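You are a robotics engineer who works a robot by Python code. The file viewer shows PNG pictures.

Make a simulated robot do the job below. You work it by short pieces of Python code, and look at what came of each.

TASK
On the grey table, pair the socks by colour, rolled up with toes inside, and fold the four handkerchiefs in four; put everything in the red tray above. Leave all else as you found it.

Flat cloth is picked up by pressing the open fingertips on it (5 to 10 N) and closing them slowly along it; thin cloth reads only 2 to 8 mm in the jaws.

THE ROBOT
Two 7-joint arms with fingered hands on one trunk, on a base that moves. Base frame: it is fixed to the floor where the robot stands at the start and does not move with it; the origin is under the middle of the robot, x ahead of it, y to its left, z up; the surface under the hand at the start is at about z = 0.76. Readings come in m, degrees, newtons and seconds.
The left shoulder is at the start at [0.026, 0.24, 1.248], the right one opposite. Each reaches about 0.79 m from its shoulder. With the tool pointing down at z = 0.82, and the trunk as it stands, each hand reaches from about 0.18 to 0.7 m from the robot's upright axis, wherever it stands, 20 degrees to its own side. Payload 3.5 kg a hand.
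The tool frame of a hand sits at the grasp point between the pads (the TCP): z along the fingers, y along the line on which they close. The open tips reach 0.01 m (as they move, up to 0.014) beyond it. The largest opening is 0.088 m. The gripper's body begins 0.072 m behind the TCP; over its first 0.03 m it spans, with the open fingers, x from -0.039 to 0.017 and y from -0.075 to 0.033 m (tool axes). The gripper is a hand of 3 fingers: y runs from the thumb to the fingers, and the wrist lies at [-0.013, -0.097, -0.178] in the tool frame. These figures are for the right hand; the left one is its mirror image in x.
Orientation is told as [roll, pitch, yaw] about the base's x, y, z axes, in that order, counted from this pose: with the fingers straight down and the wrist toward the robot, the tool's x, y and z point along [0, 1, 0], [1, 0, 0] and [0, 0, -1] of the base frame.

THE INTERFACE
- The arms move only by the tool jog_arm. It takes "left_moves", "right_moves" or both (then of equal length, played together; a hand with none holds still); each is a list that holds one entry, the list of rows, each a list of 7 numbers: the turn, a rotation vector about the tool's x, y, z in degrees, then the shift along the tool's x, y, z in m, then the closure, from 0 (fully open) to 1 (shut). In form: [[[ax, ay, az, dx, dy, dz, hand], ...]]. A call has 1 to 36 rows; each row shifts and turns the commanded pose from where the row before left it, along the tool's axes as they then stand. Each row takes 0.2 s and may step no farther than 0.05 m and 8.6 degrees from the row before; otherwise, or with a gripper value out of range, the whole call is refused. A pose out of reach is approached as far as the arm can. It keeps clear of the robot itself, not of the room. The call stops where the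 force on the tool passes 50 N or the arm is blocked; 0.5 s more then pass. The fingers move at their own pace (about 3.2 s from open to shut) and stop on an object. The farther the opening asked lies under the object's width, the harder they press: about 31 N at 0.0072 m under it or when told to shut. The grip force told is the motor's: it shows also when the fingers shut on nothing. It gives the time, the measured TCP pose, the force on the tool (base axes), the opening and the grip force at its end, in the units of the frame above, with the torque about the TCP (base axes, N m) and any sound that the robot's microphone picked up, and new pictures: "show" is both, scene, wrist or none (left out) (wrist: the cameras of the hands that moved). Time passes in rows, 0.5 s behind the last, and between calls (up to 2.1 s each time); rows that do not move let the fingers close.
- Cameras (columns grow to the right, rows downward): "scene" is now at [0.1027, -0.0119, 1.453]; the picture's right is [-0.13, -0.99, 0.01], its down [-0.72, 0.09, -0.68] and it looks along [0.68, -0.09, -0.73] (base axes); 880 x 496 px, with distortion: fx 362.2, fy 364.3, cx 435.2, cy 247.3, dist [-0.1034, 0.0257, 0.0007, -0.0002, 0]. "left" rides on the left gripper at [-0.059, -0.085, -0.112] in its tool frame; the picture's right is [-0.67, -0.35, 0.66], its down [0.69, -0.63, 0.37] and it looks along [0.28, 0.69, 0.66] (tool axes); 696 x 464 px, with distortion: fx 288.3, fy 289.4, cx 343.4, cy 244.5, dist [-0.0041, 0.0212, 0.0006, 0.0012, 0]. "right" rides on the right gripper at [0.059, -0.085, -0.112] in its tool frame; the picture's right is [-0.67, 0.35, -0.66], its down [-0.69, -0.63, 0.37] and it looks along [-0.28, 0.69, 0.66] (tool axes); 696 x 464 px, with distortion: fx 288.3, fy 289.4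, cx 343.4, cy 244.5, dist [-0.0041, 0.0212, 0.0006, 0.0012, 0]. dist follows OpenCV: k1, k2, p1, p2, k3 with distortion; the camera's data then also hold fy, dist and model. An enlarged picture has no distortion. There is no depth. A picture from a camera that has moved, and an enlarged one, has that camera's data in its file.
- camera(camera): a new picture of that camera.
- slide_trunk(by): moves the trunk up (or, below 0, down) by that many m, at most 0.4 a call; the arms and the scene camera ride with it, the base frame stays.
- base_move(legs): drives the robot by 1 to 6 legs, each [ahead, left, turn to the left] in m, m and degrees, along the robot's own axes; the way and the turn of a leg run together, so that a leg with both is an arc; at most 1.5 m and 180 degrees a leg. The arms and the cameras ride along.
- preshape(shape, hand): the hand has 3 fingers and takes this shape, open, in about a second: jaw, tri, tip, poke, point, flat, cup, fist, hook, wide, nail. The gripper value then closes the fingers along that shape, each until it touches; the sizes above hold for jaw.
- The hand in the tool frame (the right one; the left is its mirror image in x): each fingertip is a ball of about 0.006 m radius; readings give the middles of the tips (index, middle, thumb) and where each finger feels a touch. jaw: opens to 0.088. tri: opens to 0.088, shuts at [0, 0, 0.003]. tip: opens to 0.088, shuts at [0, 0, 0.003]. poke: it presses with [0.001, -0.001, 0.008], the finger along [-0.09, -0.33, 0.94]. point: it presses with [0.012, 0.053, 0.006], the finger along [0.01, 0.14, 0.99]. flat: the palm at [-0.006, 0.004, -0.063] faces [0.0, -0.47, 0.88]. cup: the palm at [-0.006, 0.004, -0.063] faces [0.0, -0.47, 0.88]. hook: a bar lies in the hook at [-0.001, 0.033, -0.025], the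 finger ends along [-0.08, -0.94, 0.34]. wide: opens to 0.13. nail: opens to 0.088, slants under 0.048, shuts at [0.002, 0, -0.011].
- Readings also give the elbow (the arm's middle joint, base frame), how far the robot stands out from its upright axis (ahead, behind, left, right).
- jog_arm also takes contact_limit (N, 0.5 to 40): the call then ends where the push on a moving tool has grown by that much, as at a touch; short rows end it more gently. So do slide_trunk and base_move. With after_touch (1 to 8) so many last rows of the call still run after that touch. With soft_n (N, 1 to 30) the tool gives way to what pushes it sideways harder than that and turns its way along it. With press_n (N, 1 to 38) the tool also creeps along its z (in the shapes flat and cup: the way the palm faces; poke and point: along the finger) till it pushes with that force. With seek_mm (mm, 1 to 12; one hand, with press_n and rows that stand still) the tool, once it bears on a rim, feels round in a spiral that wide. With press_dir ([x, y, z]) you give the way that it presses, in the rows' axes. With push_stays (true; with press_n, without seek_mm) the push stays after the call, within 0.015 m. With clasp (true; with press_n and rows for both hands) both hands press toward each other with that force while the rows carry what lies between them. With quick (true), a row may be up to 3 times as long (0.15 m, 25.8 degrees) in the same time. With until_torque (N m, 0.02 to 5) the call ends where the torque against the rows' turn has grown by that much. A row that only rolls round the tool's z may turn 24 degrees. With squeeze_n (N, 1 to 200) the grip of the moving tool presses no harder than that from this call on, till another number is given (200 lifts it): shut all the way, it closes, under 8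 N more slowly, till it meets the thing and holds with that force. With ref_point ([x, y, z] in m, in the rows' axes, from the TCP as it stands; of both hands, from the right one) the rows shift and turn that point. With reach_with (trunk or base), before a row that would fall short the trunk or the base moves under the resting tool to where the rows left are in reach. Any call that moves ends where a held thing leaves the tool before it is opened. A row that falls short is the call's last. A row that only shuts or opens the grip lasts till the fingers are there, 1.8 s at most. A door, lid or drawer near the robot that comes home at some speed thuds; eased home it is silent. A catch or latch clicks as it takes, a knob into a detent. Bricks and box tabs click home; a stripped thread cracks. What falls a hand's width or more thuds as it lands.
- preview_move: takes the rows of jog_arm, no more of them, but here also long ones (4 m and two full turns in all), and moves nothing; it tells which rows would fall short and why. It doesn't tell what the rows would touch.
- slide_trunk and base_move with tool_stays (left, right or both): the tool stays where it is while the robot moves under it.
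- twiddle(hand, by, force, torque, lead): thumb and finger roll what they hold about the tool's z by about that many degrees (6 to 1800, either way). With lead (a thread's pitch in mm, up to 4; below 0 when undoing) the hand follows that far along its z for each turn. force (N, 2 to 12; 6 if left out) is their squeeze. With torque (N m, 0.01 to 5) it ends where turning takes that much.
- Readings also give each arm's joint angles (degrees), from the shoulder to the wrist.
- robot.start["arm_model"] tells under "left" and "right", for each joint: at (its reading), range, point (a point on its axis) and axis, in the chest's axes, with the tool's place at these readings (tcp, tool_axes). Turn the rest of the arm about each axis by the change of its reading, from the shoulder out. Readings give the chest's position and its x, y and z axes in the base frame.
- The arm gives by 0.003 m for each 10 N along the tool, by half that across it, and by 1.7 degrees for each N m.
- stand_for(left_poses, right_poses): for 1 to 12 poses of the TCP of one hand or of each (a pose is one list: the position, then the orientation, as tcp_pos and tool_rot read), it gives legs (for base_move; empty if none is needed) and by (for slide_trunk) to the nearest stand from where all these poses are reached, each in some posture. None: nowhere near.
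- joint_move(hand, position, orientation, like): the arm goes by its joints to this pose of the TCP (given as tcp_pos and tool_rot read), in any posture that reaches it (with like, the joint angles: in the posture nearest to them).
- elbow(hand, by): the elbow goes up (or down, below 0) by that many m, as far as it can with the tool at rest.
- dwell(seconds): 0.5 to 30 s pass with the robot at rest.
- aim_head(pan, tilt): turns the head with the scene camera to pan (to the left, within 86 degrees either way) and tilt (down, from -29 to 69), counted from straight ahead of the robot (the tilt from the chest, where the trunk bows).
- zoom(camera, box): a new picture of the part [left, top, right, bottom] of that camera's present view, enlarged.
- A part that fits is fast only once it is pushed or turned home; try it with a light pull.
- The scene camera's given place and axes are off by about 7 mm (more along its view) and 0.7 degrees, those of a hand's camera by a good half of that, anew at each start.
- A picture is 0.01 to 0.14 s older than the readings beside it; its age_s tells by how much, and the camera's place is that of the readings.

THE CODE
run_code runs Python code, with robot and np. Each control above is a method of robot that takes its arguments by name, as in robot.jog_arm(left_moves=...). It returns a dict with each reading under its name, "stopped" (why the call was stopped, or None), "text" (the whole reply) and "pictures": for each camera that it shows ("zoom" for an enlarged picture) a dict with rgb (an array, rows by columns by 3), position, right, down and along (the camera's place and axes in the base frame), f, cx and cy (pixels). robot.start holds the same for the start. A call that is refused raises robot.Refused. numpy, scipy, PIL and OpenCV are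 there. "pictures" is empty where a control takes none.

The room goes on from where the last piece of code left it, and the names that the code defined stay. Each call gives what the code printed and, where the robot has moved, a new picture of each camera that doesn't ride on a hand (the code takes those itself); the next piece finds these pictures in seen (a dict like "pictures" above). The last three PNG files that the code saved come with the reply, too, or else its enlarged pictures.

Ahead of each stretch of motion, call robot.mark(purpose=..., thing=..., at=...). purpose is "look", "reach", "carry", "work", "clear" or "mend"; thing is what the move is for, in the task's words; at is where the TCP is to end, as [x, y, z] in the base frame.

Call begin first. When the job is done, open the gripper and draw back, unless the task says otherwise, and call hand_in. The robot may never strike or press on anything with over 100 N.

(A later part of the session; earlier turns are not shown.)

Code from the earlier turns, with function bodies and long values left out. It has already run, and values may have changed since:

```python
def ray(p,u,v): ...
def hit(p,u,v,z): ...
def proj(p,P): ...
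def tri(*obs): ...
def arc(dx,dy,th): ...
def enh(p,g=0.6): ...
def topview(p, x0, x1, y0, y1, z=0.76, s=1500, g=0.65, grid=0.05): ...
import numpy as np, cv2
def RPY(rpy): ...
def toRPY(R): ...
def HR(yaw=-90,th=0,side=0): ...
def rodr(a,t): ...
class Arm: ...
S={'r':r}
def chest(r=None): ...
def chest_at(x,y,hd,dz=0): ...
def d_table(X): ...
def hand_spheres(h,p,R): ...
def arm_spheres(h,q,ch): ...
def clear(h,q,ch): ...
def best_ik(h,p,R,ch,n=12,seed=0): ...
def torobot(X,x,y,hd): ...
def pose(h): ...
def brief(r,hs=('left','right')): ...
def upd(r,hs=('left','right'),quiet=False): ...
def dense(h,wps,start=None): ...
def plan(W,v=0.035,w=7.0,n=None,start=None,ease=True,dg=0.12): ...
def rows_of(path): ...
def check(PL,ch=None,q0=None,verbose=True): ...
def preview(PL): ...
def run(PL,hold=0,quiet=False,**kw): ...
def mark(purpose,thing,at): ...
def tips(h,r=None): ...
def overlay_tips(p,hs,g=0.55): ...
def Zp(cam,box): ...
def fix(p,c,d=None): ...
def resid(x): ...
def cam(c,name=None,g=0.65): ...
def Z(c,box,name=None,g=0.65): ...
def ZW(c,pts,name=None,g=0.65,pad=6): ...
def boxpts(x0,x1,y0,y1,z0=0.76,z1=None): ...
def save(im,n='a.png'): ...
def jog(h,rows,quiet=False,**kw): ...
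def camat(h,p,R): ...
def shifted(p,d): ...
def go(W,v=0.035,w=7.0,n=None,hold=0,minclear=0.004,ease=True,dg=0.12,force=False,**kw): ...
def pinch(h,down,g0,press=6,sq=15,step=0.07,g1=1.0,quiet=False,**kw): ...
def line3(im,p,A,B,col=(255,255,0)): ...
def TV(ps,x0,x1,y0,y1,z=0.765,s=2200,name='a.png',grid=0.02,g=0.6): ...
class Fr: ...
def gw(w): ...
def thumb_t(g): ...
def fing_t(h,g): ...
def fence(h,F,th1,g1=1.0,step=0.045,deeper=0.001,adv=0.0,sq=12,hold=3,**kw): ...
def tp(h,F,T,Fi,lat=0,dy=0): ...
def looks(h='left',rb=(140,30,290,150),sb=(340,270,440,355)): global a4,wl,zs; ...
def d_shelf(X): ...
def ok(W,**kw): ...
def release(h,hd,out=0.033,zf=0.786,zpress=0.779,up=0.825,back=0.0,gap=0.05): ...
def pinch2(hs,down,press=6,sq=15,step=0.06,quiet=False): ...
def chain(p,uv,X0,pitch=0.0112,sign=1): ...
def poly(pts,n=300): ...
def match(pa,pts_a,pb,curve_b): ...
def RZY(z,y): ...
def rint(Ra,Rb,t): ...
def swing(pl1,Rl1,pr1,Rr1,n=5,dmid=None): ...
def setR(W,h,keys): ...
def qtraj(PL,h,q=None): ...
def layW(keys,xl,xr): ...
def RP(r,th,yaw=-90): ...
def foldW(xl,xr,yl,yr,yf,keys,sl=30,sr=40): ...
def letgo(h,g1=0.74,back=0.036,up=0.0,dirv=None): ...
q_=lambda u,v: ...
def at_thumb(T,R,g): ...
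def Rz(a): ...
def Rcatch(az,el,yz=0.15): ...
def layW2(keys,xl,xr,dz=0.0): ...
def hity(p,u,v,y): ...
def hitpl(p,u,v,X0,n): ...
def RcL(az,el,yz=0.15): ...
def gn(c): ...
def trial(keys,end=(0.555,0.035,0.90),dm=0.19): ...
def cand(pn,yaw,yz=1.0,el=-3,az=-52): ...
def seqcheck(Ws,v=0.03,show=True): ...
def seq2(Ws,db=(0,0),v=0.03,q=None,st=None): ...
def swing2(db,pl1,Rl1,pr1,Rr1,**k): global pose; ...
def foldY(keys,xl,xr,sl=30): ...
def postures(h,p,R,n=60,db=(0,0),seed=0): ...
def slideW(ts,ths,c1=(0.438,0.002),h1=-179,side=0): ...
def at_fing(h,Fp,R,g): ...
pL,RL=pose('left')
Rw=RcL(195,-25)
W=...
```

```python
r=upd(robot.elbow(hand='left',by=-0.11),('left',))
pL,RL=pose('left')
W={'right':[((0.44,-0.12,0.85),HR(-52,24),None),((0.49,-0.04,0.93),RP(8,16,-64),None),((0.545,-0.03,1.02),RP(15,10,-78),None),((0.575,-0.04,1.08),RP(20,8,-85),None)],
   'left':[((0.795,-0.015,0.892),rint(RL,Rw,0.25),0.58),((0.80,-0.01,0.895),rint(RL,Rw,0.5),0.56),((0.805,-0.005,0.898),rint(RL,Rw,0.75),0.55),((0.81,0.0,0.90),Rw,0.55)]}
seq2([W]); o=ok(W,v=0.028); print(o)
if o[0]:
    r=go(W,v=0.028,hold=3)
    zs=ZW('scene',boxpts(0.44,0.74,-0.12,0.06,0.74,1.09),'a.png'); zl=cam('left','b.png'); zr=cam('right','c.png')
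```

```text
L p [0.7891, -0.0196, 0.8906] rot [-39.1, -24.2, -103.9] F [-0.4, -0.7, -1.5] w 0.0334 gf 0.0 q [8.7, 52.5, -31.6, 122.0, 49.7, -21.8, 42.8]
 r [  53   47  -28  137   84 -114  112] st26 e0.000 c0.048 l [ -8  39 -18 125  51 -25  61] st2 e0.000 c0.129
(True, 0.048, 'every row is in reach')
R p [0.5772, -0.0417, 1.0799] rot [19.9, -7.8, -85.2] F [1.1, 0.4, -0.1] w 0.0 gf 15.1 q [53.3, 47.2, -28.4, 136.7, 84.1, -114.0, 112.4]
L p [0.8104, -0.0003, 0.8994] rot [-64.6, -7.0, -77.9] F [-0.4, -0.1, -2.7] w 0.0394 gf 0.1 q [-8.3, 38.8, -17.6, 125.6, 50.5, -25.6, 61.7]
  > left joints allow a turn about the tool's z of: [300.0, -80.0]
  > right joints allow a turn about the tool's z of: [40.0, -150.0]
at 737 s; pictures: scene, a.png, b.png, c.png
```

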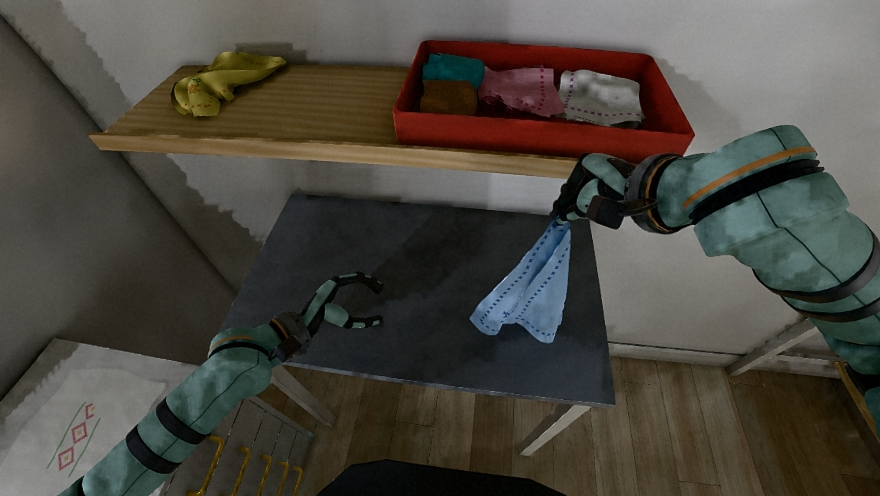

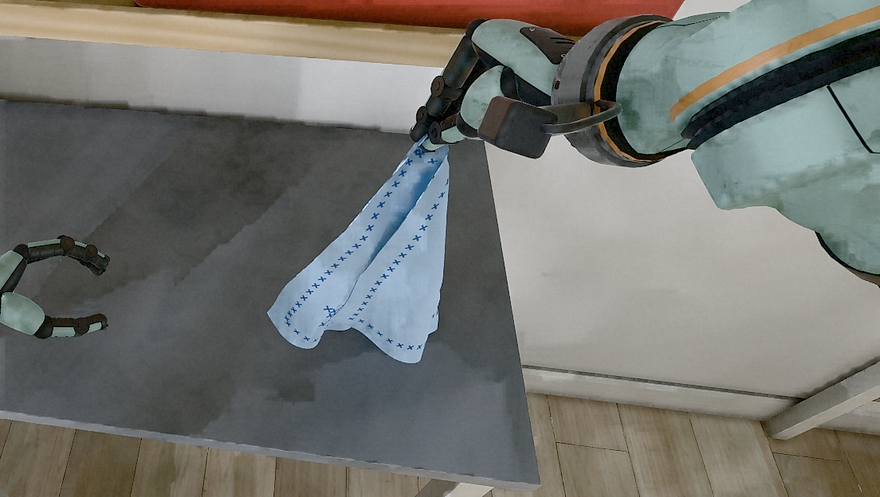

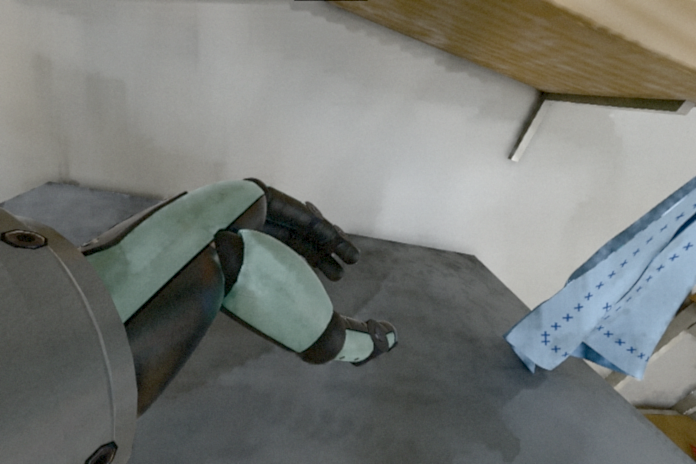

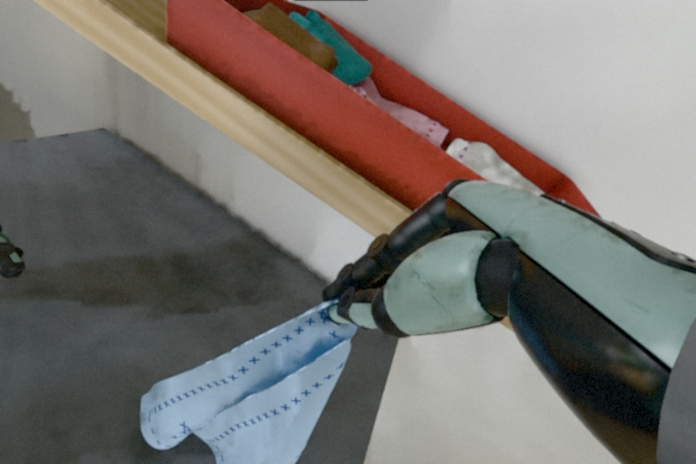

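```python
zs2=Z('scene',[455,265,585,350],'a.png'); zl2=Z('left',[490,230,696,400],'b.png'); zr2=Z('right',[110,330,330,464],'c.png')
```

```text
at 737 s; pictures: a.png, b.png, c.png
```

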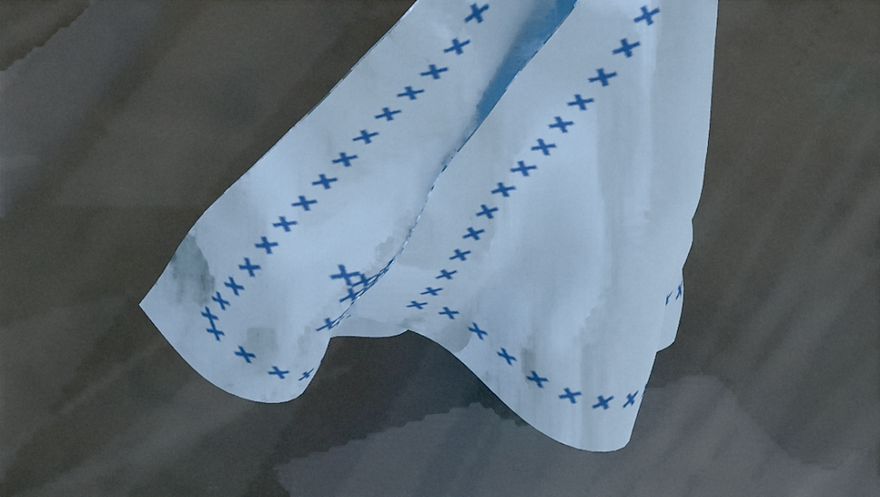

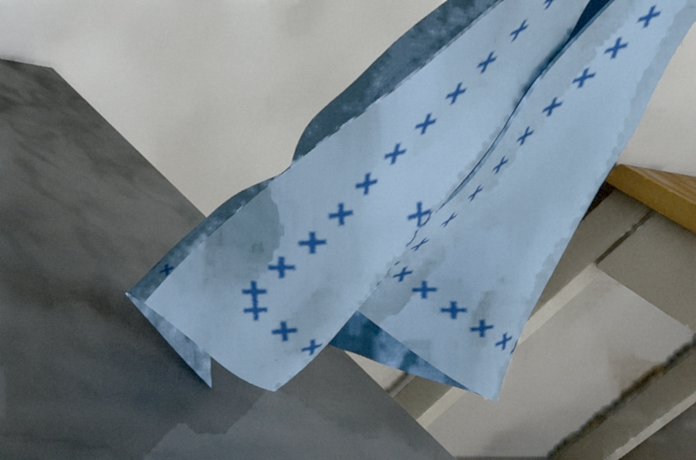

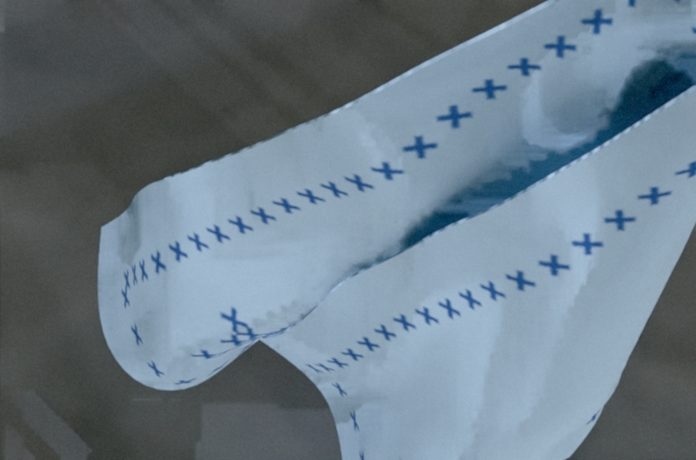

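```python
Q={}
for nm,a,b,c in [('tip',(140,304),(145,302),(102,226)),('st',(211,323),(255,300),(126,287)),('u2',(234,286),(312,242),(143,268)),('u5',(285,224),(396,153),(197,241)),('d1',(244,354),(285,331),(137,334)),('d2',(278,372),(312,347),(154,368))]:
    Q[nm],e=tri((zs2,*a),(zl2,*b),(zr2,*c)); print(nm,Q[nm].round(4),e)
o_,d_=ray(zl2,126,293); print([ (o_+d_*t).round(3).tolist() for t in (0.28,0.32,0.36,0.40)])
print('bottom tip on table',hit(zl2,211,388,0.762))
b_=Q['st']-Q['tip']; print(b_,np.degrees(np.arctan2(b_[1],b_[0])),np.degrees(np.arcsin(b_[2]/np.linalg.norm(b_))))
u_=Q['u2']-Q['st']; dd=Q['d1']-Q['st']; n_=np.cross(u_,dd); print(u_/np.linalg.norm(u_),dd/np.linalg.norm(dd),n_/np.linalg.norm(n_))
```

```text
tip [ 0.6681 -0.0134  0.8557] [0.0012, 0.001, 0.001]
st [ 0.6484 -0.0028  0.8699] [0.0014, 0.0011, 0.0012]
u2 [ 0.6444 -0.0036  0.8909] [0.0014, 0.0012, 0.001]
u5 [ 0.6341 -0.0079  0.9187] [0.0015, 0.0012, 0.0012]
d1 [0.6386 0.0027 0.8646] [0.0015, 0.0011, 0.0013]
d2 [0.6293 0.0057 0.8622] [0.0012, 0.0011, 0.0011]
[[0.662, -0.024, 0.849], [0.633, -0.043, 0.83], [0.603, -0.062, 0.81], [0.574, -0.081, 0.791]]
bottom tip on table [ 0.5265 -0.0571  0.762 ]
[-0.0197  0.0106  0.0142] 151.7485081563076 32.35318783869122
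[-0.1875 -0.0397  0.9815] [-0.7913  0.4399 -0.4247] [-0.4329 -0.8936 -0.1189]
at 737 s; pictures: none, as the robot has not moved
```

```python
Rc=RcL(158,5,-0.05)
T=np.array([0.650,-0.004,0.8685])-Rc[:,2]*0.003
W={'left':[((0.76,-0.03,0.885),rint(pose('left')[1],Rc,0.6),0.58),(T-Rc[:,2]*0.06,Rc,0.62),(T-Rc[:,2]*0.036,Rc,0.64)]}
seq2([W,{'left':[(T,Rc,0.7)]}]); o=ok({'left':W['left']+[(T,Rc,0.7)]},v=0.025); print(o)
if o[0]:
    mark('reach','blue handkerchief corner',T)
    r=go(W,v=0.025,hold=1)
    bx=boxpts(0.61,0.71,-0.05,0.03,0.83,0.90)
    zl2=ZW('left',bx,'a.png'); zr2=ZW('right',bx,'b.png'); zs2=ZW('scene',bx,'c.png')
    print(proj(zl2,[Q['tip'],Q['st']]).round(),proj(zr2,[Q['tip'],Q['st']]).round(),proj(zs2,[Q['tip'],Q['st']]).round())
```

```text
l [ 53  44 -94  83  30  52  95] st25 e0.000 c0.025
 l [ 52  41 -92  86  34  46  92] st2 e0.000 c0.026
(True, 0.025, 'every row is in reach')
L p [0.6869, -0.0183, 0.865] rot [-94.9, 2.9, -112.3] F [-0.7, -0.7, -3.3] w 0.0329 gf 0.1 q [53.0, 44.4, -93.8, 83.5, 29.7, 51.4, 94.7]
  > left joints allow a turn about the tool's z of: [70.0, -70.0]
[[337. 221.]
 [405. 221.]] [[377. 258.]
 [399. 315.]] [[407. 249.]
 [480. 269.]]
at 741 s; pictures: scene, a.png, b.png, c.png
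```

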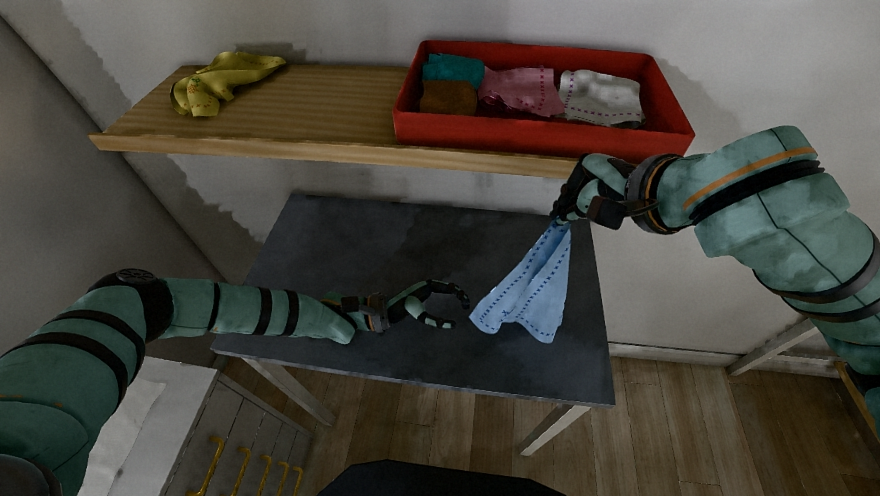

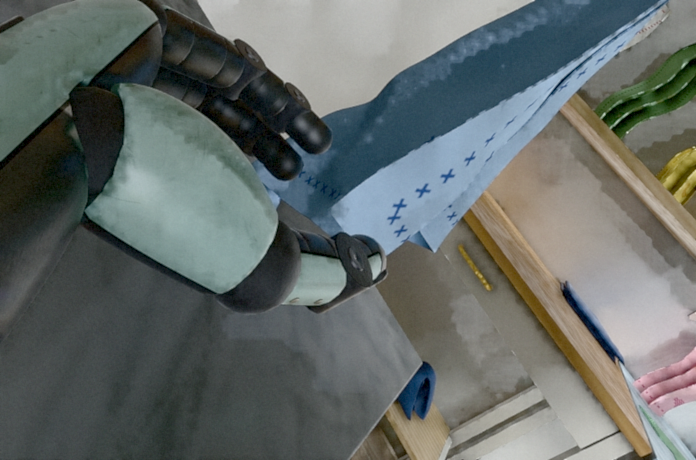

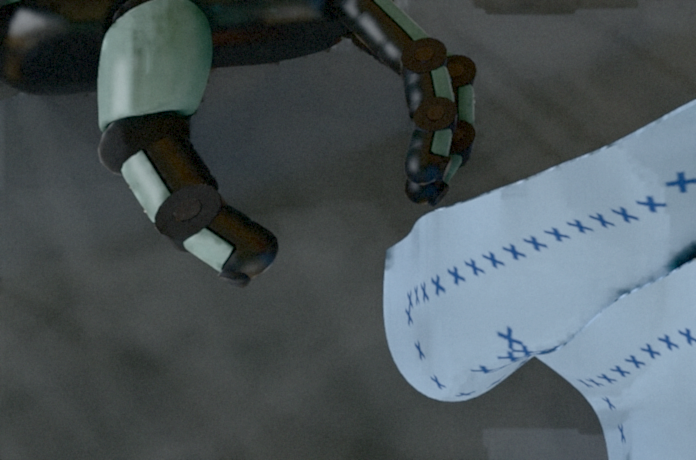

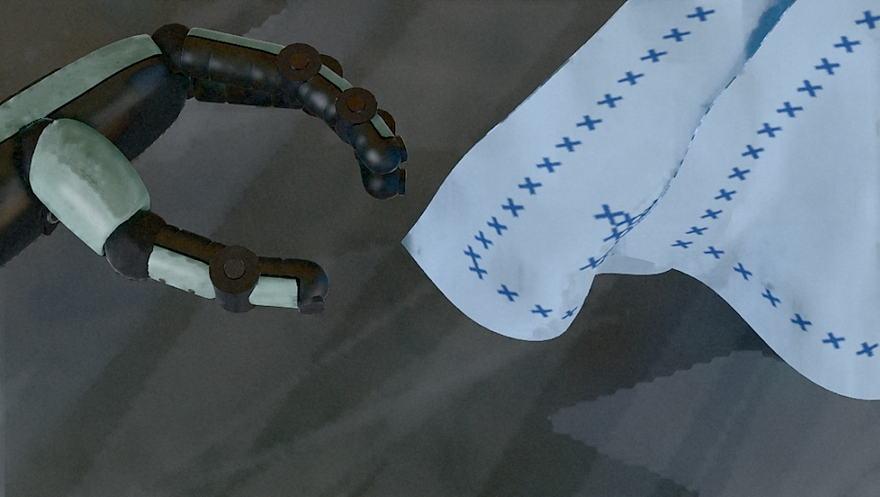

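```python
a,e=tri((zl2,396,212),(zr2,409,307),(zs2,475,262)); print(a,e)
T=a+np.array([0.0015,-0.001,-0.001])-Rc[:,2]*0.003
W={'left':[(T-Rc[:,2]*0.016+Rc[:,1]*0.002,Rc,0.64),(T,Rc,0.70),(T,Rc,1.0)]}
r=go(W,v=0.012,dg=0.07,ease=False,hold=3,squeeze_n=15)
zl2=ZW('left',bx,'a.png'); zs2=ZW('scene',bx,'c.png')
print(np.linalg.norm(pose('left')[0]-pose('right')[0]))
```

```text
[ 0.6489 -0.0061  0.8685] [0.001, 0.0009, 0.0011]
L p [0.6525, -0.0076, 0.8676] rot [-94.9, 2.9, -112.3] F [0.8, -0.2, -2.2] w 0.0053 gf 15.0 q [51.9, 41.2, -91.6, 85.7, 33.3, 45.5, 92.5]
  > left joints allow a turn about the tool's z of: [70.0, -70.0]
0.22756458423928788
at 745 s; pictures: scene, a.png, c.png
```

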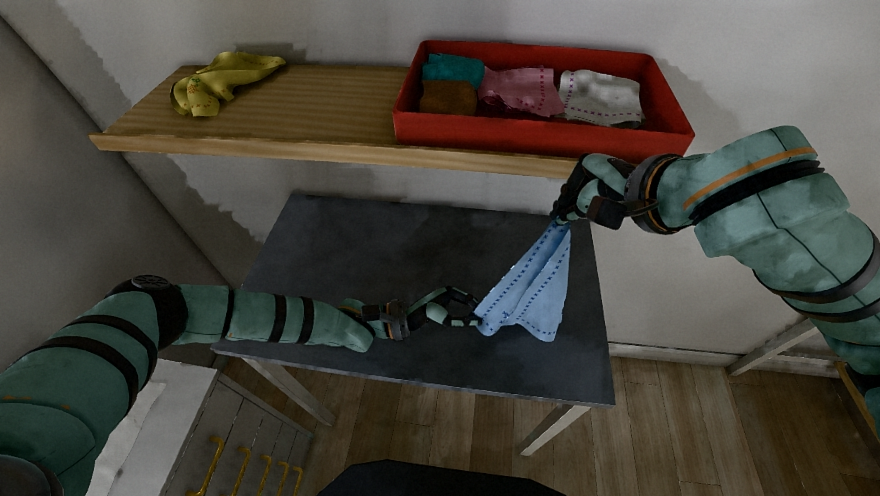

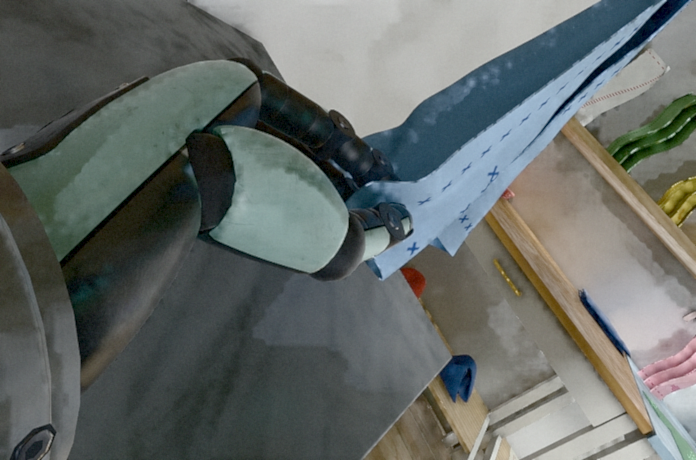

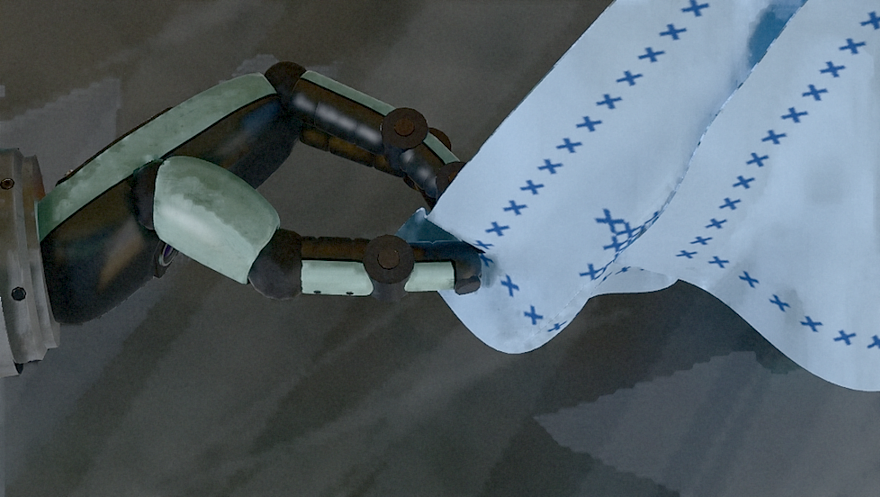

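```python
Wa=swing((0.705,0.0,1.035),RP(-30,8,-95),(0.485,0.0,1.035),RP(45,5,-85),n=6,dmid=0.212)
seq2([Wa]); o=ok(Wa,v=0.028,w=6); print(o)
if o[0]:
    mark('carry','blue handkerchief',(0.705,0.0,1.035))
    r=go(Wa,v=0.028,w=6,hold=2)
    zs=ZW('scene',boxpts(0.44,0.76,-0.06,0.06,0.76,1.04),'a.png'); zl=cam('left','b.png'); zr=cam('right','c.png')
```

```text
l [  39   33  -31  142   67 -111  110] st17 e0.000 c0.029 r [  9  46   6 138  91 -81  73] st5 e0.000 c0.048
(True, 0.029, 'every row is in reach')
L p [0.7059, 0.0004, 1.0348] rot [-30.3, -8.2, -95.0] F [-0.3, -0.3, -2.3] w 0.0052 gf 15.0 q [55.2, 52.9, -48.7, 143.4, 61.5, -91.3, 122.8]
R p [0.4846, 0.0003, 1.0354] rot [44.8, -5.2, -85.0] F [1.6, 1.4, 1.5] w 0.0 gf 14.5 q [9.4, 46.2, 6.4, 138.3, 90.9, -80.8, 73.4]
  > left joints allow a turn about the tool's z of: [50.0, -30.0]
  > right joints allow a turn about the tool's z of: [70.0, -110.0]
at 750 s; pictures: scene, a.png, b.png, c.png
```

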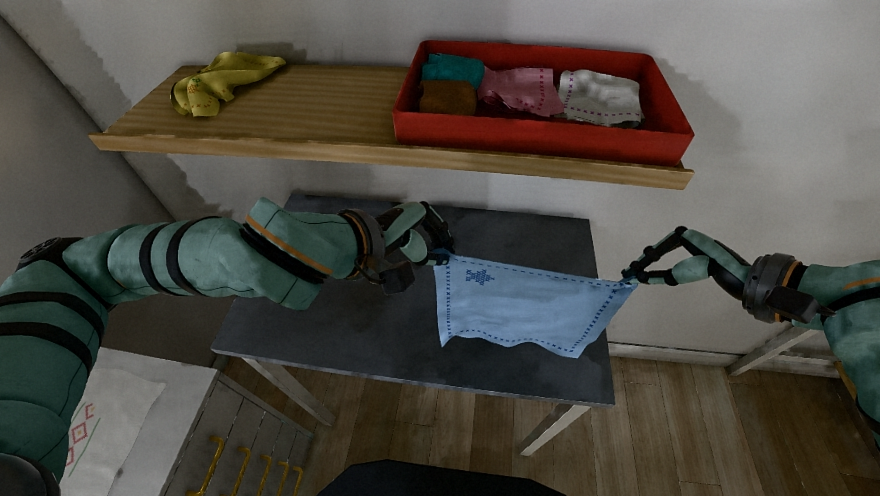

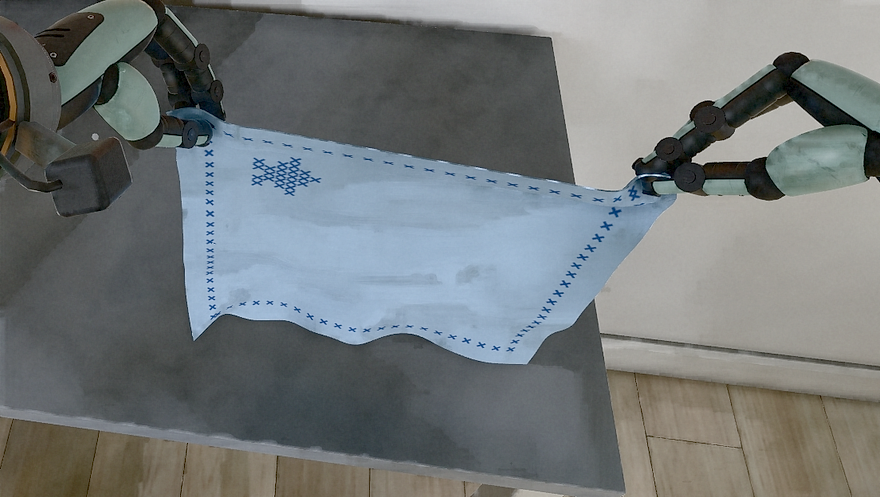

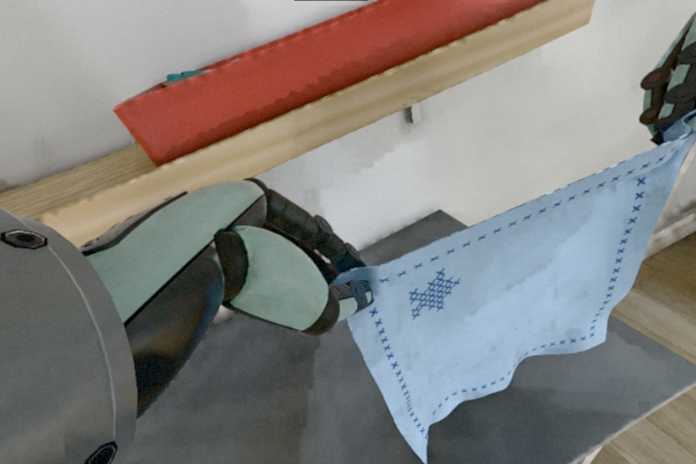

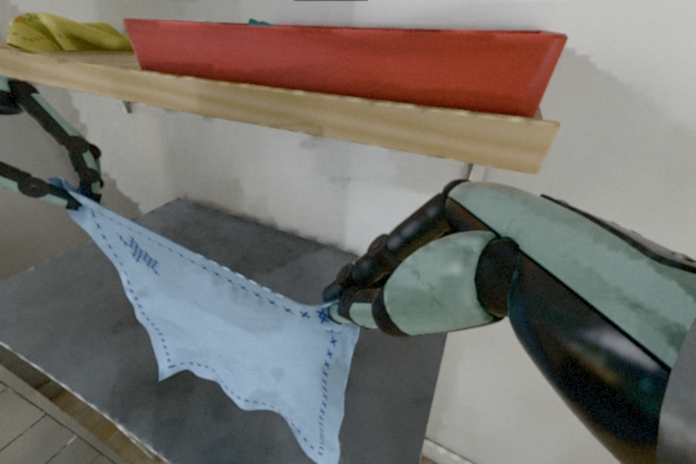

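```python
bl,e=tri((zs,193,340),(zr,160,381)); print('BL',bl.round(4),e)
br,e=tri((zs,527,363),(zl,605,341)); print('BR',br.round(4),e)
sL,e=tri((zs,209,153),(zl,376,314)); print('first left st',sL.round(4),e)
sR,e=tri((zs,634,193),(zr,324,315)); print('right corner st',sR.round(4),e)
bL,e=tri((zs,213,315),(zr,168,366)); print('BL st',bL.round(4),e)
bR,e=tri((zs,512,349),(zl,593,332)); print('BR st',bR.round(4),e)
a_=Z('left',[310,240,420,340],'a.png'); b_=Z('right',[280,270,390,360],'b.png')
```

```text
BL [0.7101 0.0193 0.8012] [0.0019, 0.0019]
BR [0.4883 0.0172 0.8221] [0.0046, 0.0046]
first left st [0.7025 0.0074 1.0203] [0.0009, 0.0009]
right corner st [0.4913 0.0048 1.0219] [0.0016, 0.0016]
BL st [0.6975 0.0093 0.8264] [0.0011, 0.0011]
BR st [0.5001 0.0123 0.8365] [0.0017, 0.0017]
at 750 s; pictures: a.png, b.png
```

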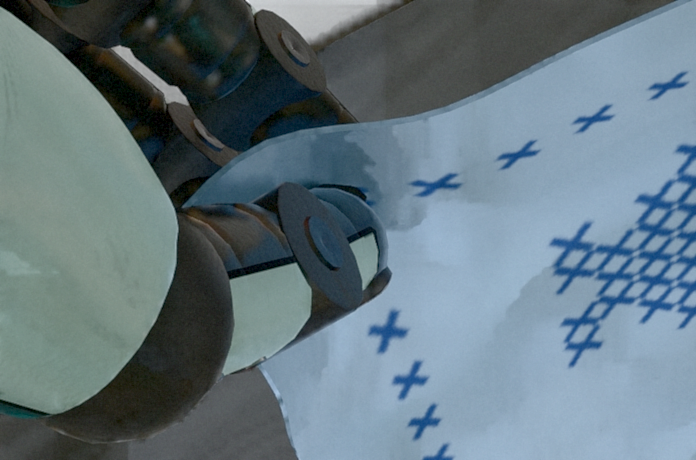

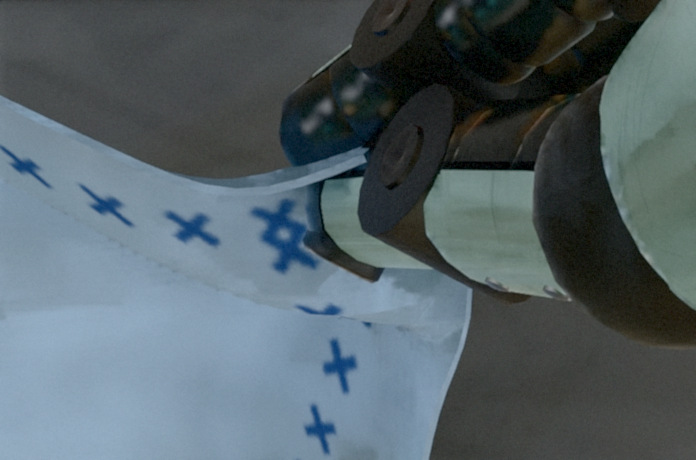

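```python
r=robot.base_move(legs=[[-0.05,-0.085,0]]); upd(r); print(r.get('robot x, y, heading'),r.get('stopped'))
xl,xr,sr=0.612,0.398,45
Wb=layW2([(0.072,1.015,2,30,sr),(0.075,0.985,-2,30,sr),(0.04,0.962,-6,30,sr),(-0.005,0.93,-6,30,sr),(-0.055,0.902,-5,30,sr),(-0.108,0.885,-4,30,sr)],xl,xr,dz=0.008)
seq2([Wb]); o=ok(Wb,v=0.02,w=5); print(o)
```

```text
L p [0.623, 0.0494, 1.0347] rot [-30.3, -8.2, -95.1] F [-0.5, -2.2, -0.5] w 0.0052 gf 15.1 q [55.1, 52.9, -48.7, 143.2, 61.5, -91.2, 122.7]
R p [0.4019, 0.0493, 1.0352] rot [44.8, -5.2, -85.0] F [0.7, 1.3, 1.8] w 0.0 gf 14.9 q [9.5, 46.2, 6.4, 138.2, 90.9, -80.8, 73.4]
[0.5799, 0.4397, -89.4] None
 l [ 35   9 -17  91  50 -85  64] st28 e0.001 c0.037 r [ 26  30  -7  90  83 -73  46] st7 e0.000 c0.084
(True, 0.038, 'every row is in reach')
at 753 s; pictures: scene
```

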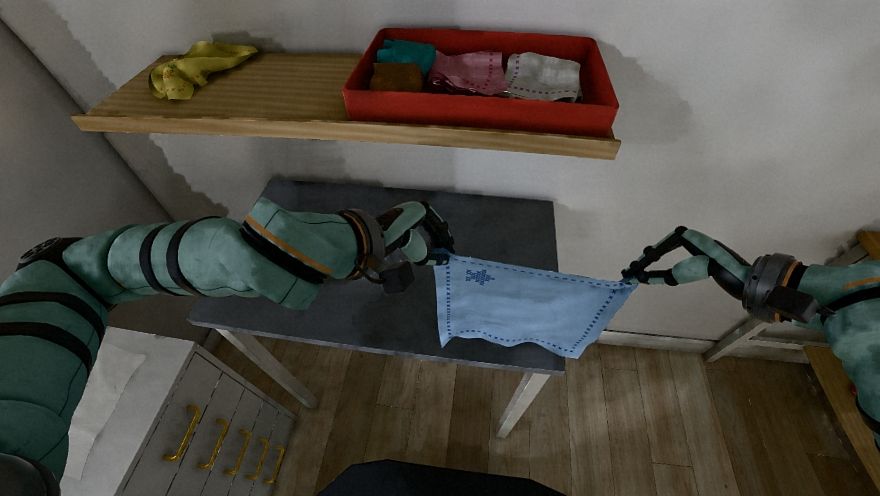

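```python
xl,xr=0.607,0.393
Wb=layW2([(0.074,1.015,2,30,sr),(0.079,0.985,-2,30,sr),(0.042,0.962,-6,30,sr),(-0.005,0.93,-6,30,sr),(-0.055,0.902,-5,30,sr),(-0.108,0.885,-4,30,sr)],xl,xr,dz=0.008)
o=ok(Wb,v=0.02,w=5); print(o)
if o[0]:
    mark('work','blue handkerchief',(xl,-0.108,0.88))
    r=go(Wb,v=0.02,w=5,hold=2)
    zs=ZW('scene',boxpts(0.36,0.66,-0.10,0.10,0.76,0.89),'a.png')
```

```text
(True, 0.038, 'every row is in reach')
L p [0.6076, -0.1081, 0.8767] rot [-29.8, 3.9, -91.8] F [-0.8, -0.4, -3.1] w 0.0052 gf 15.4 q [52.9, 35.2, -53.5, 92.4, 57.8, -62.0, 88.8]
R p [0.3942, -0.1075, 0.8855] rot [45.0, 4.0, -87.8] F [0.7, 1.2, 1.1] w 0.0 gf 14.6 q [26.0, 31.2, -6.5, 90.8, 83.8, -72.9, 46.1]
  > left joints allow a turn about the tool's z of: [30.0, -80.0]
  > right joints allow a turn about the tool's z of: [130.0, -90.0]
at 758 s; pictures: scene, a.png
```

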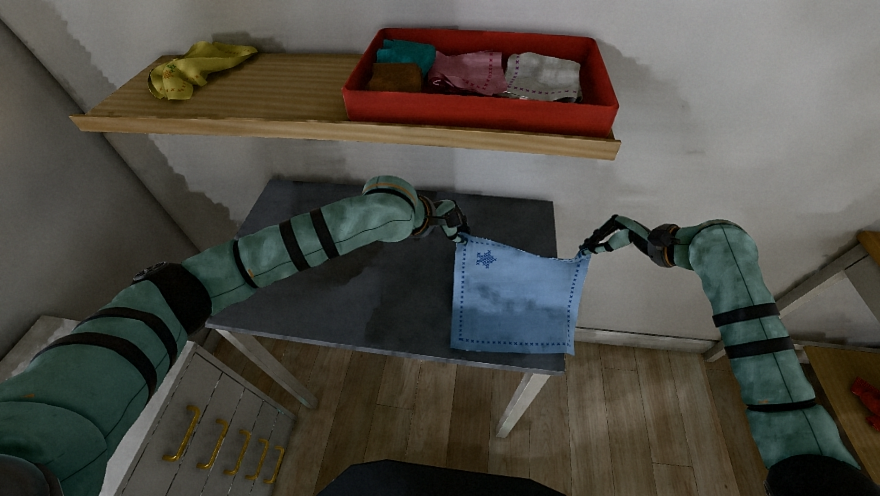

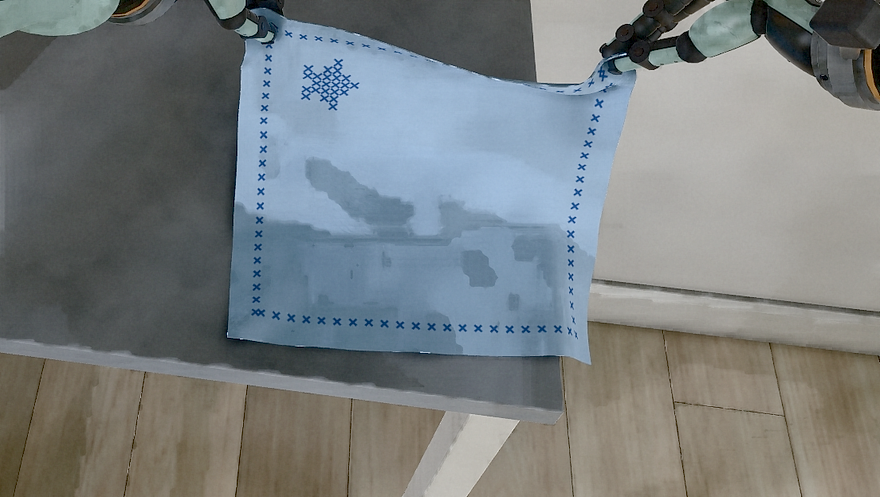

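```python
for nm,uv,z in [('BL',(228,337),0.762),('stL',(257,312),0.762),('BR',(590,364),0.755),('stR',(572,331),0.76),('R edge',(589,290),0.757),('R st6',(571,248),0.761),('L st6',(258,233),0.762),('table corner',(563,409),0.76),('mid edge',(420,353),0.762)]:
    print(nm,hit(zs,*uv,z).round(4))
```

```text
BL [0.614  0.0499 0.762 ]
stL [0.5975 0.0308 0.762 ]
BR [0.3887 0.0345 0.755 ]
stR [0.3994 0.0163 0.76  ]
R edge [ 0.385  -0.0152  0.757 ]
R st6 [ 0.3951 -0.0423  0.761 ]
L st6 [ 0.6023 -0.0258  0.762 ]
table corner [0.4091 0.0673 0.76  ]
mid edge [0.4944 0.0444 0.762 ]
at 758 s; pictures: none, as the robot has not moved
```

```python
def fold1(pl0,pr0,pl1,pr1,rot=0,sl=30,sr0=45):
    keys=[(0.0,0.868,-2),(0.15,0.863,6),(0.42,0.859,17),(0.66,0.845,27),(0.86,0.82,34),(0.97,0.797,38),(1.0,0.785,38)]
    W={'left':[],'right':[]}; pl0,pr0,pl1,pr1=[np.array(v_[:2],float) for v_ in (pl0,pr0,pl1,pr1)]
    for a,z,th in keys:
        W['left'].append((np.r_[pl0+(pl1-pl0)*a,z],RP(-sl,th,-92+(2+rot)*a),None)); W['right'].append((np.r_[pr0+(pr1-pr0)*a,z+0.005*(1-a)],RP(sr0+(40-sr0)*a,th,-88+(rot-2)*a),None))
    return W
Wc=fold1((0.607,-0.104),(0.394,-0.106),(0.598,0.031),(0.386,0.022),rot=4)
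seq2([Wc]); o=ok(Wc,v=0.016,w=5); print(o)
if o[0]:
    mark('work','blue handkerchief',(0.598,0.031,0.785))
    r=go(Wc,v=0.016,w=5,hold=2)
    zs=ZW('scene',boxpts(0.35,0.65,-0.11,0.08,0.76,0.79),'a.png'); zl=cam('left','b.png'); zr=cam('right','c.png')
```

```text
l [  9  24 -56 102 -55 -44 123] st18 e0.000 c0.026 r [ -9  11   4  96 113 -47 -52] st20 e0.000 c0.047
(True, 0.026, 'every row is in reach')
L p [0.5984, 0.0314, 0.7858] rot [-30.5, -38.0, -85.7] F [-0.4, 0.8, -1.7] w 0.0052 gf 15.1 q [8.9, 23.9, -55.7, 102.0, -54.6, -44.3, 122.9]
R p [0.3866, 0.0212, 0.7845] rot [39.8, -37.9, -86.0] F [0.1, 0.2, 2.4] w 0.0 gf 14.3 q [-9.1, 11.8, 2.9, 96.0, 113.6, -45.0, -52.0]
  > left joints allow a turn about the tool's z of: [210.0, -50.0]
  > right joints allow a turn about the tool's z of: [20.0, -360.0]
at 764 s; pictures: scene, a.png, b.png, c.png
```

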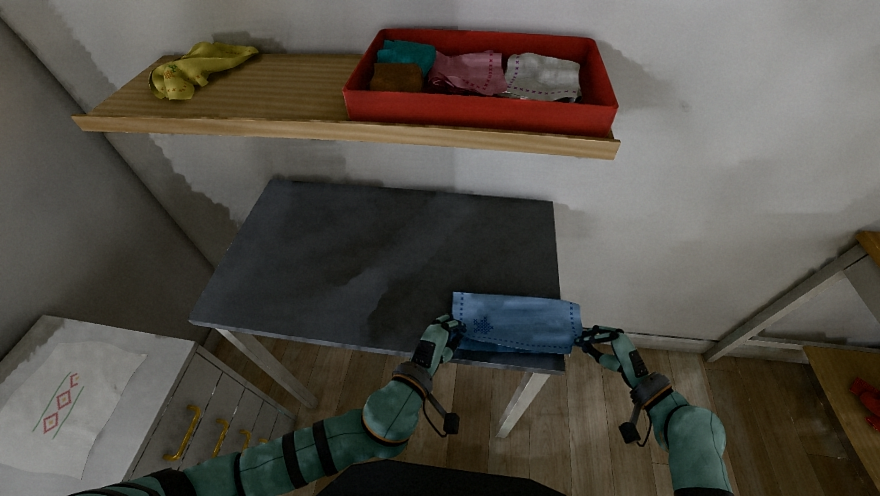

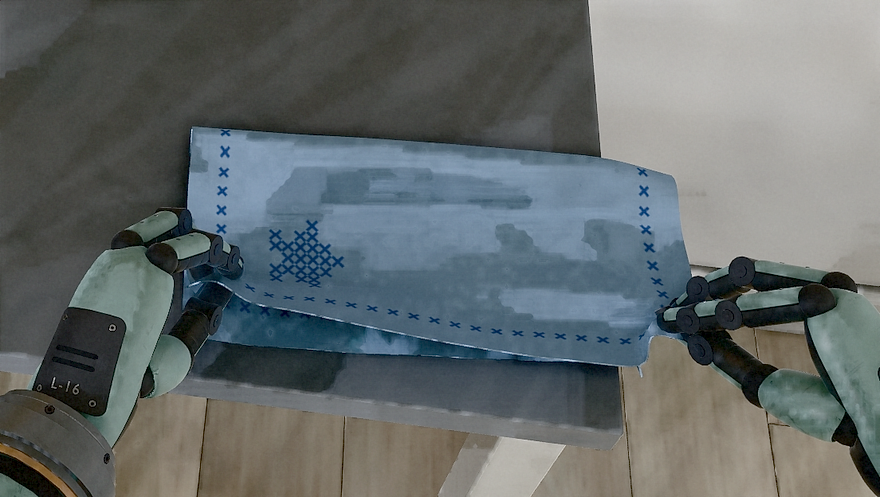

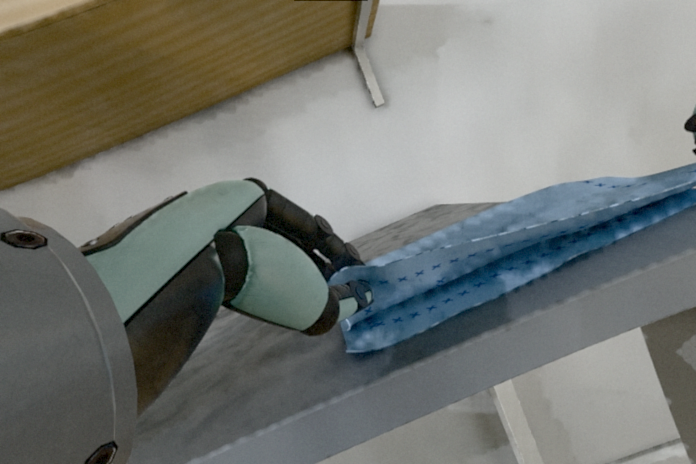

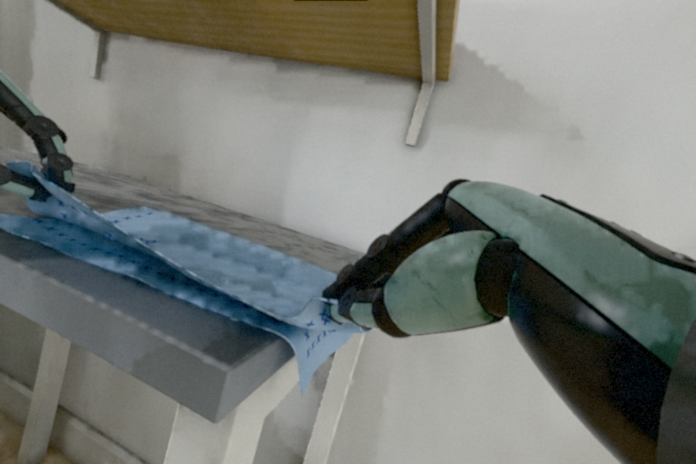

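```python
WL=letgo('left'); WR=letgo('right')
F2=Fr((0.408,-0.028,0),4)
w0=tp('right',F2,(-0.085,0.742),(-0.045,0.778))
W={'left':WL+[((0.645,0.085,0.80),RP(-30,33),0.62),((0.685,0.08,0.815),RP(-32,27,-95),0.62),((0.72,0.06,0.825),RP(-35,22,-100),0.62)],
   'right':WR+[((0.335,0.06,0.785),HR(-60,38,18),0.58),((0.318,0.01,0.775),HR(-26,38,5),0.55),w0]}
seq2([W]); o=ok(W,v=0.018,w=6,dg=0.07); print(o)
if o[0]:
    mark('clear','blue handkerchief',w0[0])
    r=go(W,v=0.018,w=6,dg=0.07,hold=1)
    zs=ZW('scene',boxpts(0.34,0.66,-0.12,0.08,0.76,0.79),'a.png'); zl=ZW('left',boxpts(0.38,0.66,-0.10,0.07,0.75,0.78),'b.png'); zr=ZW('right',boxpts(0.37,0.44,-0.10,0.05,0.73,0.785),'c.png')
```

```text
l [ 15  61 -55 120 -26 -21 119] st5 e0.000 c0.027 r [  44   28  -10   18  152 -126  -80] st22 e0.010 c0.046
(False, 0.027, 'right hand would fall short: row 21 (row 21: the arm is stretched; short by 0.004 m and 2.0 degrees; the last pose is in reach with the trunk moved by')
at 767 s; pictures: scene
```

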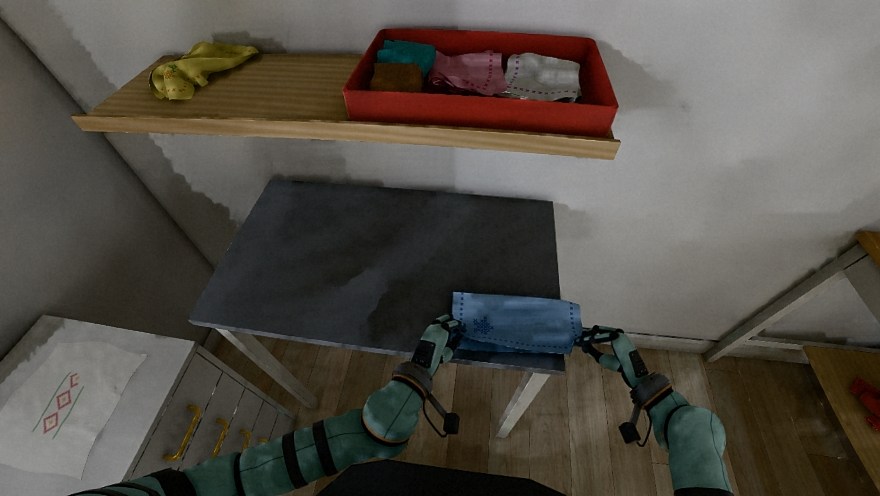

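```python
ps=cam('scene'); print('leg foot',hit(ps,503,437,0.0).round(3),'other',hit(ps,311,406,0.0).round(3), S['r'].get('stands out'))
W={'left':WL+[((0.66,0.09,0.805),RP(-31,31),0.62),((0.73,0.10,0.825),RP(-35,22,-100),0.62)],
   'right':WR+[((0.345,0.062,0.787),HR(-66,38,22),0.58),((0.335,0.06,0.78),HR(-42,38,10),0.55)]}
o=ok(W,v=0.018,w=6,dg=0.07); print(o)
if o[0]:
    mark('clear','blue handkerchief',(0.335,0.06,0.78))
    r=go(W,v=0.018,w=6,dg=0.07,hold=1)
    zs=ZW('scene',boxpts(0.34,0.66,-0.12,0.08,0.76,0.79),'a.png'); zl=ZW('left',boxpts(0.38,0.66,-0.10,0.07,0.75,0.78),'b.png'); zr=ZW('right',boxpts(0.37,0.44,-0.10,0.05,0.73,0.785),'c.png')
```

```text
leg foot [0.417 0.036 0.   ] other [1.127 0.03  0.   ] [0.44, 0.25, 0.41, 0.39]
(True, 0.027, 'every row is in reach')
L p [0.7292, 0.099, 0.8253] rot [-34.7, -21.7, -100.2] F [-1.8, -1.9, -2.6] w 0.0319 gf 0.0 q [6.7, 63.7, -51.9, 125.1, -31.2, -21.7, 120.5]
R p [0.3349, 0.0602, 0.78] rot [12.7, -37.7, -49.9] F [1.0, 1.8, 2.1] w 0.0389 gf 0.0 q [-9.4, 25.8, 4.1, 96.1, 121.1, -62.7, -61.1]
  > left joints allow a turn about the tool's z of: [250.0, -110.0]
  > right joints allow a turn about the tool's z of: [90.0, -200.0]
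at 775 s; pictures: scene, a.png, b.png, c.png
```

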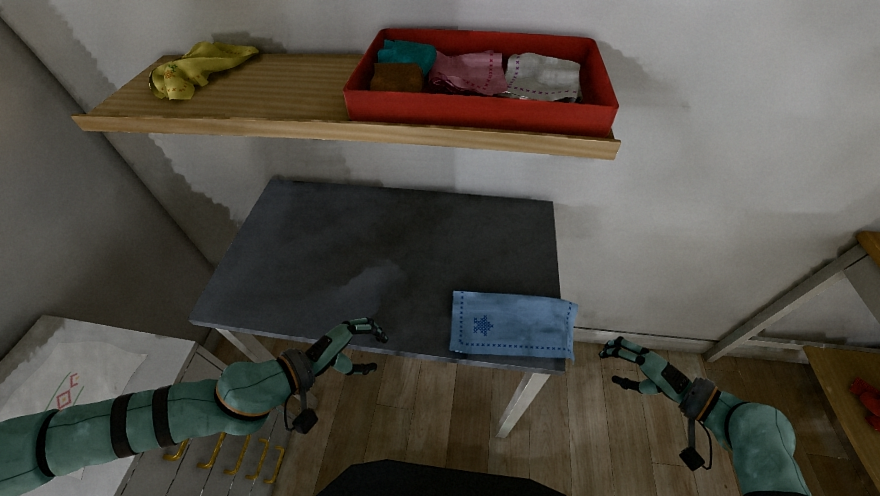

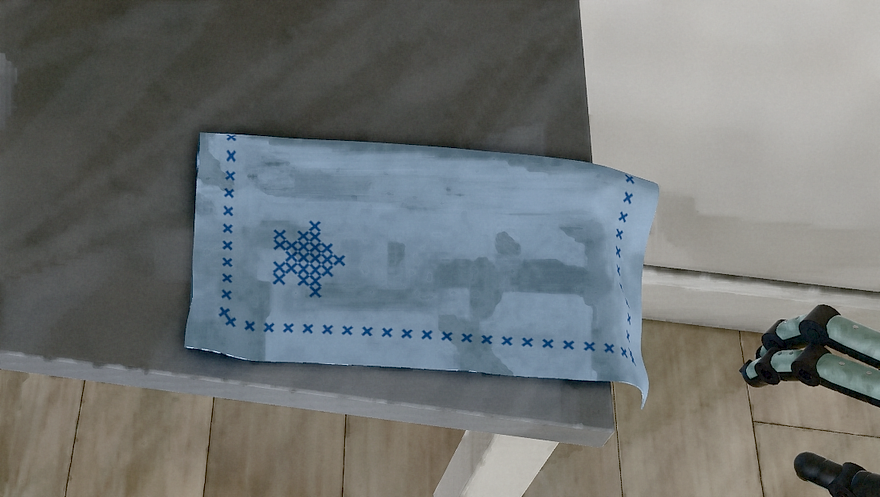

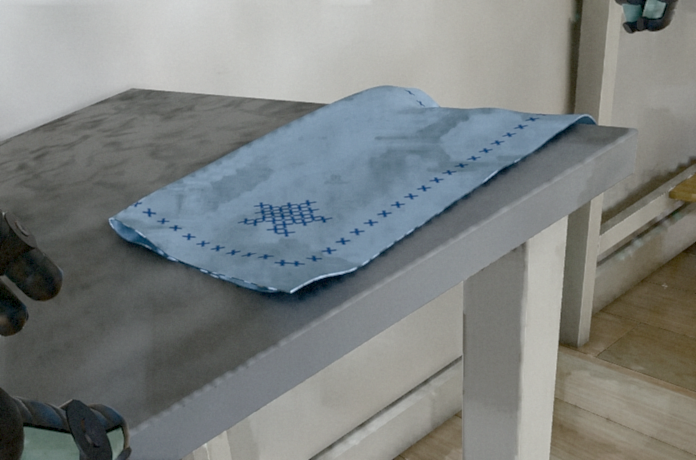

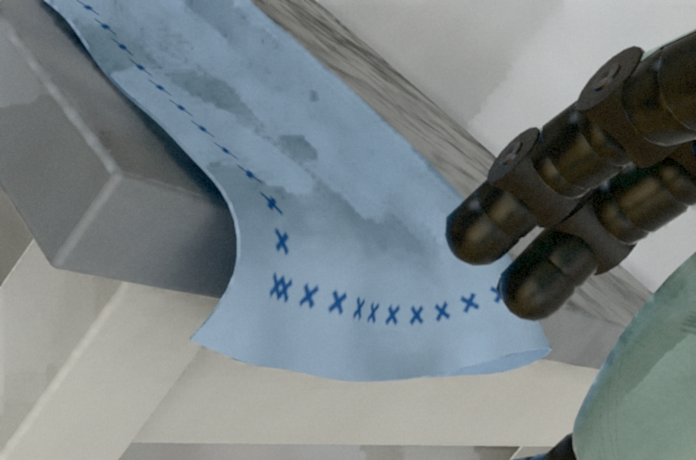

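```python
print('tip',tri((zr,192,338),(zs,643,408)),'fold end',tri((zr,549,353),(zs,660,187)))
match(zr,[(250,361),(300,373),(350,379),(400,381),(450,378),(500,373)],zs,[(643,408),(648,385),(645,340),(642,295),(645,255),(652,220),(660,187)])
print('st',tri((zr,281,288),(zs,626,353)),tri((zr,416,314),(zs,619,252)),tri((zr,469,302),(zs,623,216)))
print('table corner top',hit(zr,120,173,0.76),'bottom',hitpl(zr,52,266,np.array([0.408,0,0]),np.array([1.,0,0])))
for nm,uv in [('L fold',(201,133)),('L front',(186,347)),('L st',(230,321)),('fold at edge',(592,162)),('hem at edge',(612,381))]: print(nm,hit(zs,*uv,0.764).round(4))
```

```text
tip (array([0.3878, 0.0472, 0.7392]), [0.0001, 0.0001]) fold end (array([ 0.3736, -0.0681,  0.7607]), [0.0002, 0.0002])
(250, 361) [648. 382.] [0.3837 0.0326 0.7383] 0.0
(300, 373) [646. 351.] [0.3828 0.0159 0.7373] 0.0
(350, 379) [643. 317.] [ 0.3822 -0.0024  0.7375] 0.0
(400, 381) [643. 283.] [ 0.3812 -0.0211  0.7393] 0.0
(450, 378) [646. 250.] [ 0.3791 -0.0387  0.7437] 0.0
(500, 373) [653. 218.] [ 0.3758 -0.0551  0.7499] 0.0
st (array([0.3963, 0.0235, 0.7497]), [0.0006, 0.0006]) (array([ 0.3957, -0.0315,  0.7511]), [0.0002, 0.0002]) (array([ 0.3943, -0.0486,  0.7595]), [0.0003, 0.0003])
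table corner top [0.4077 0.0692 0.76  ] bottom [0.408  0.0694 0.737 ]
L fold [ 0.6214 -0.0676  0.764 ]
L front [0.6154 0.0563 0.764 ]
L st [0.5951 0.0398 0.764 ]
fold at edge [ 0.4095 -0.0769  0.764 ]
hem at edge [0.4091 0.0458 0.764 ]
at 775 s; pictures: none, as the robot has not moved
```

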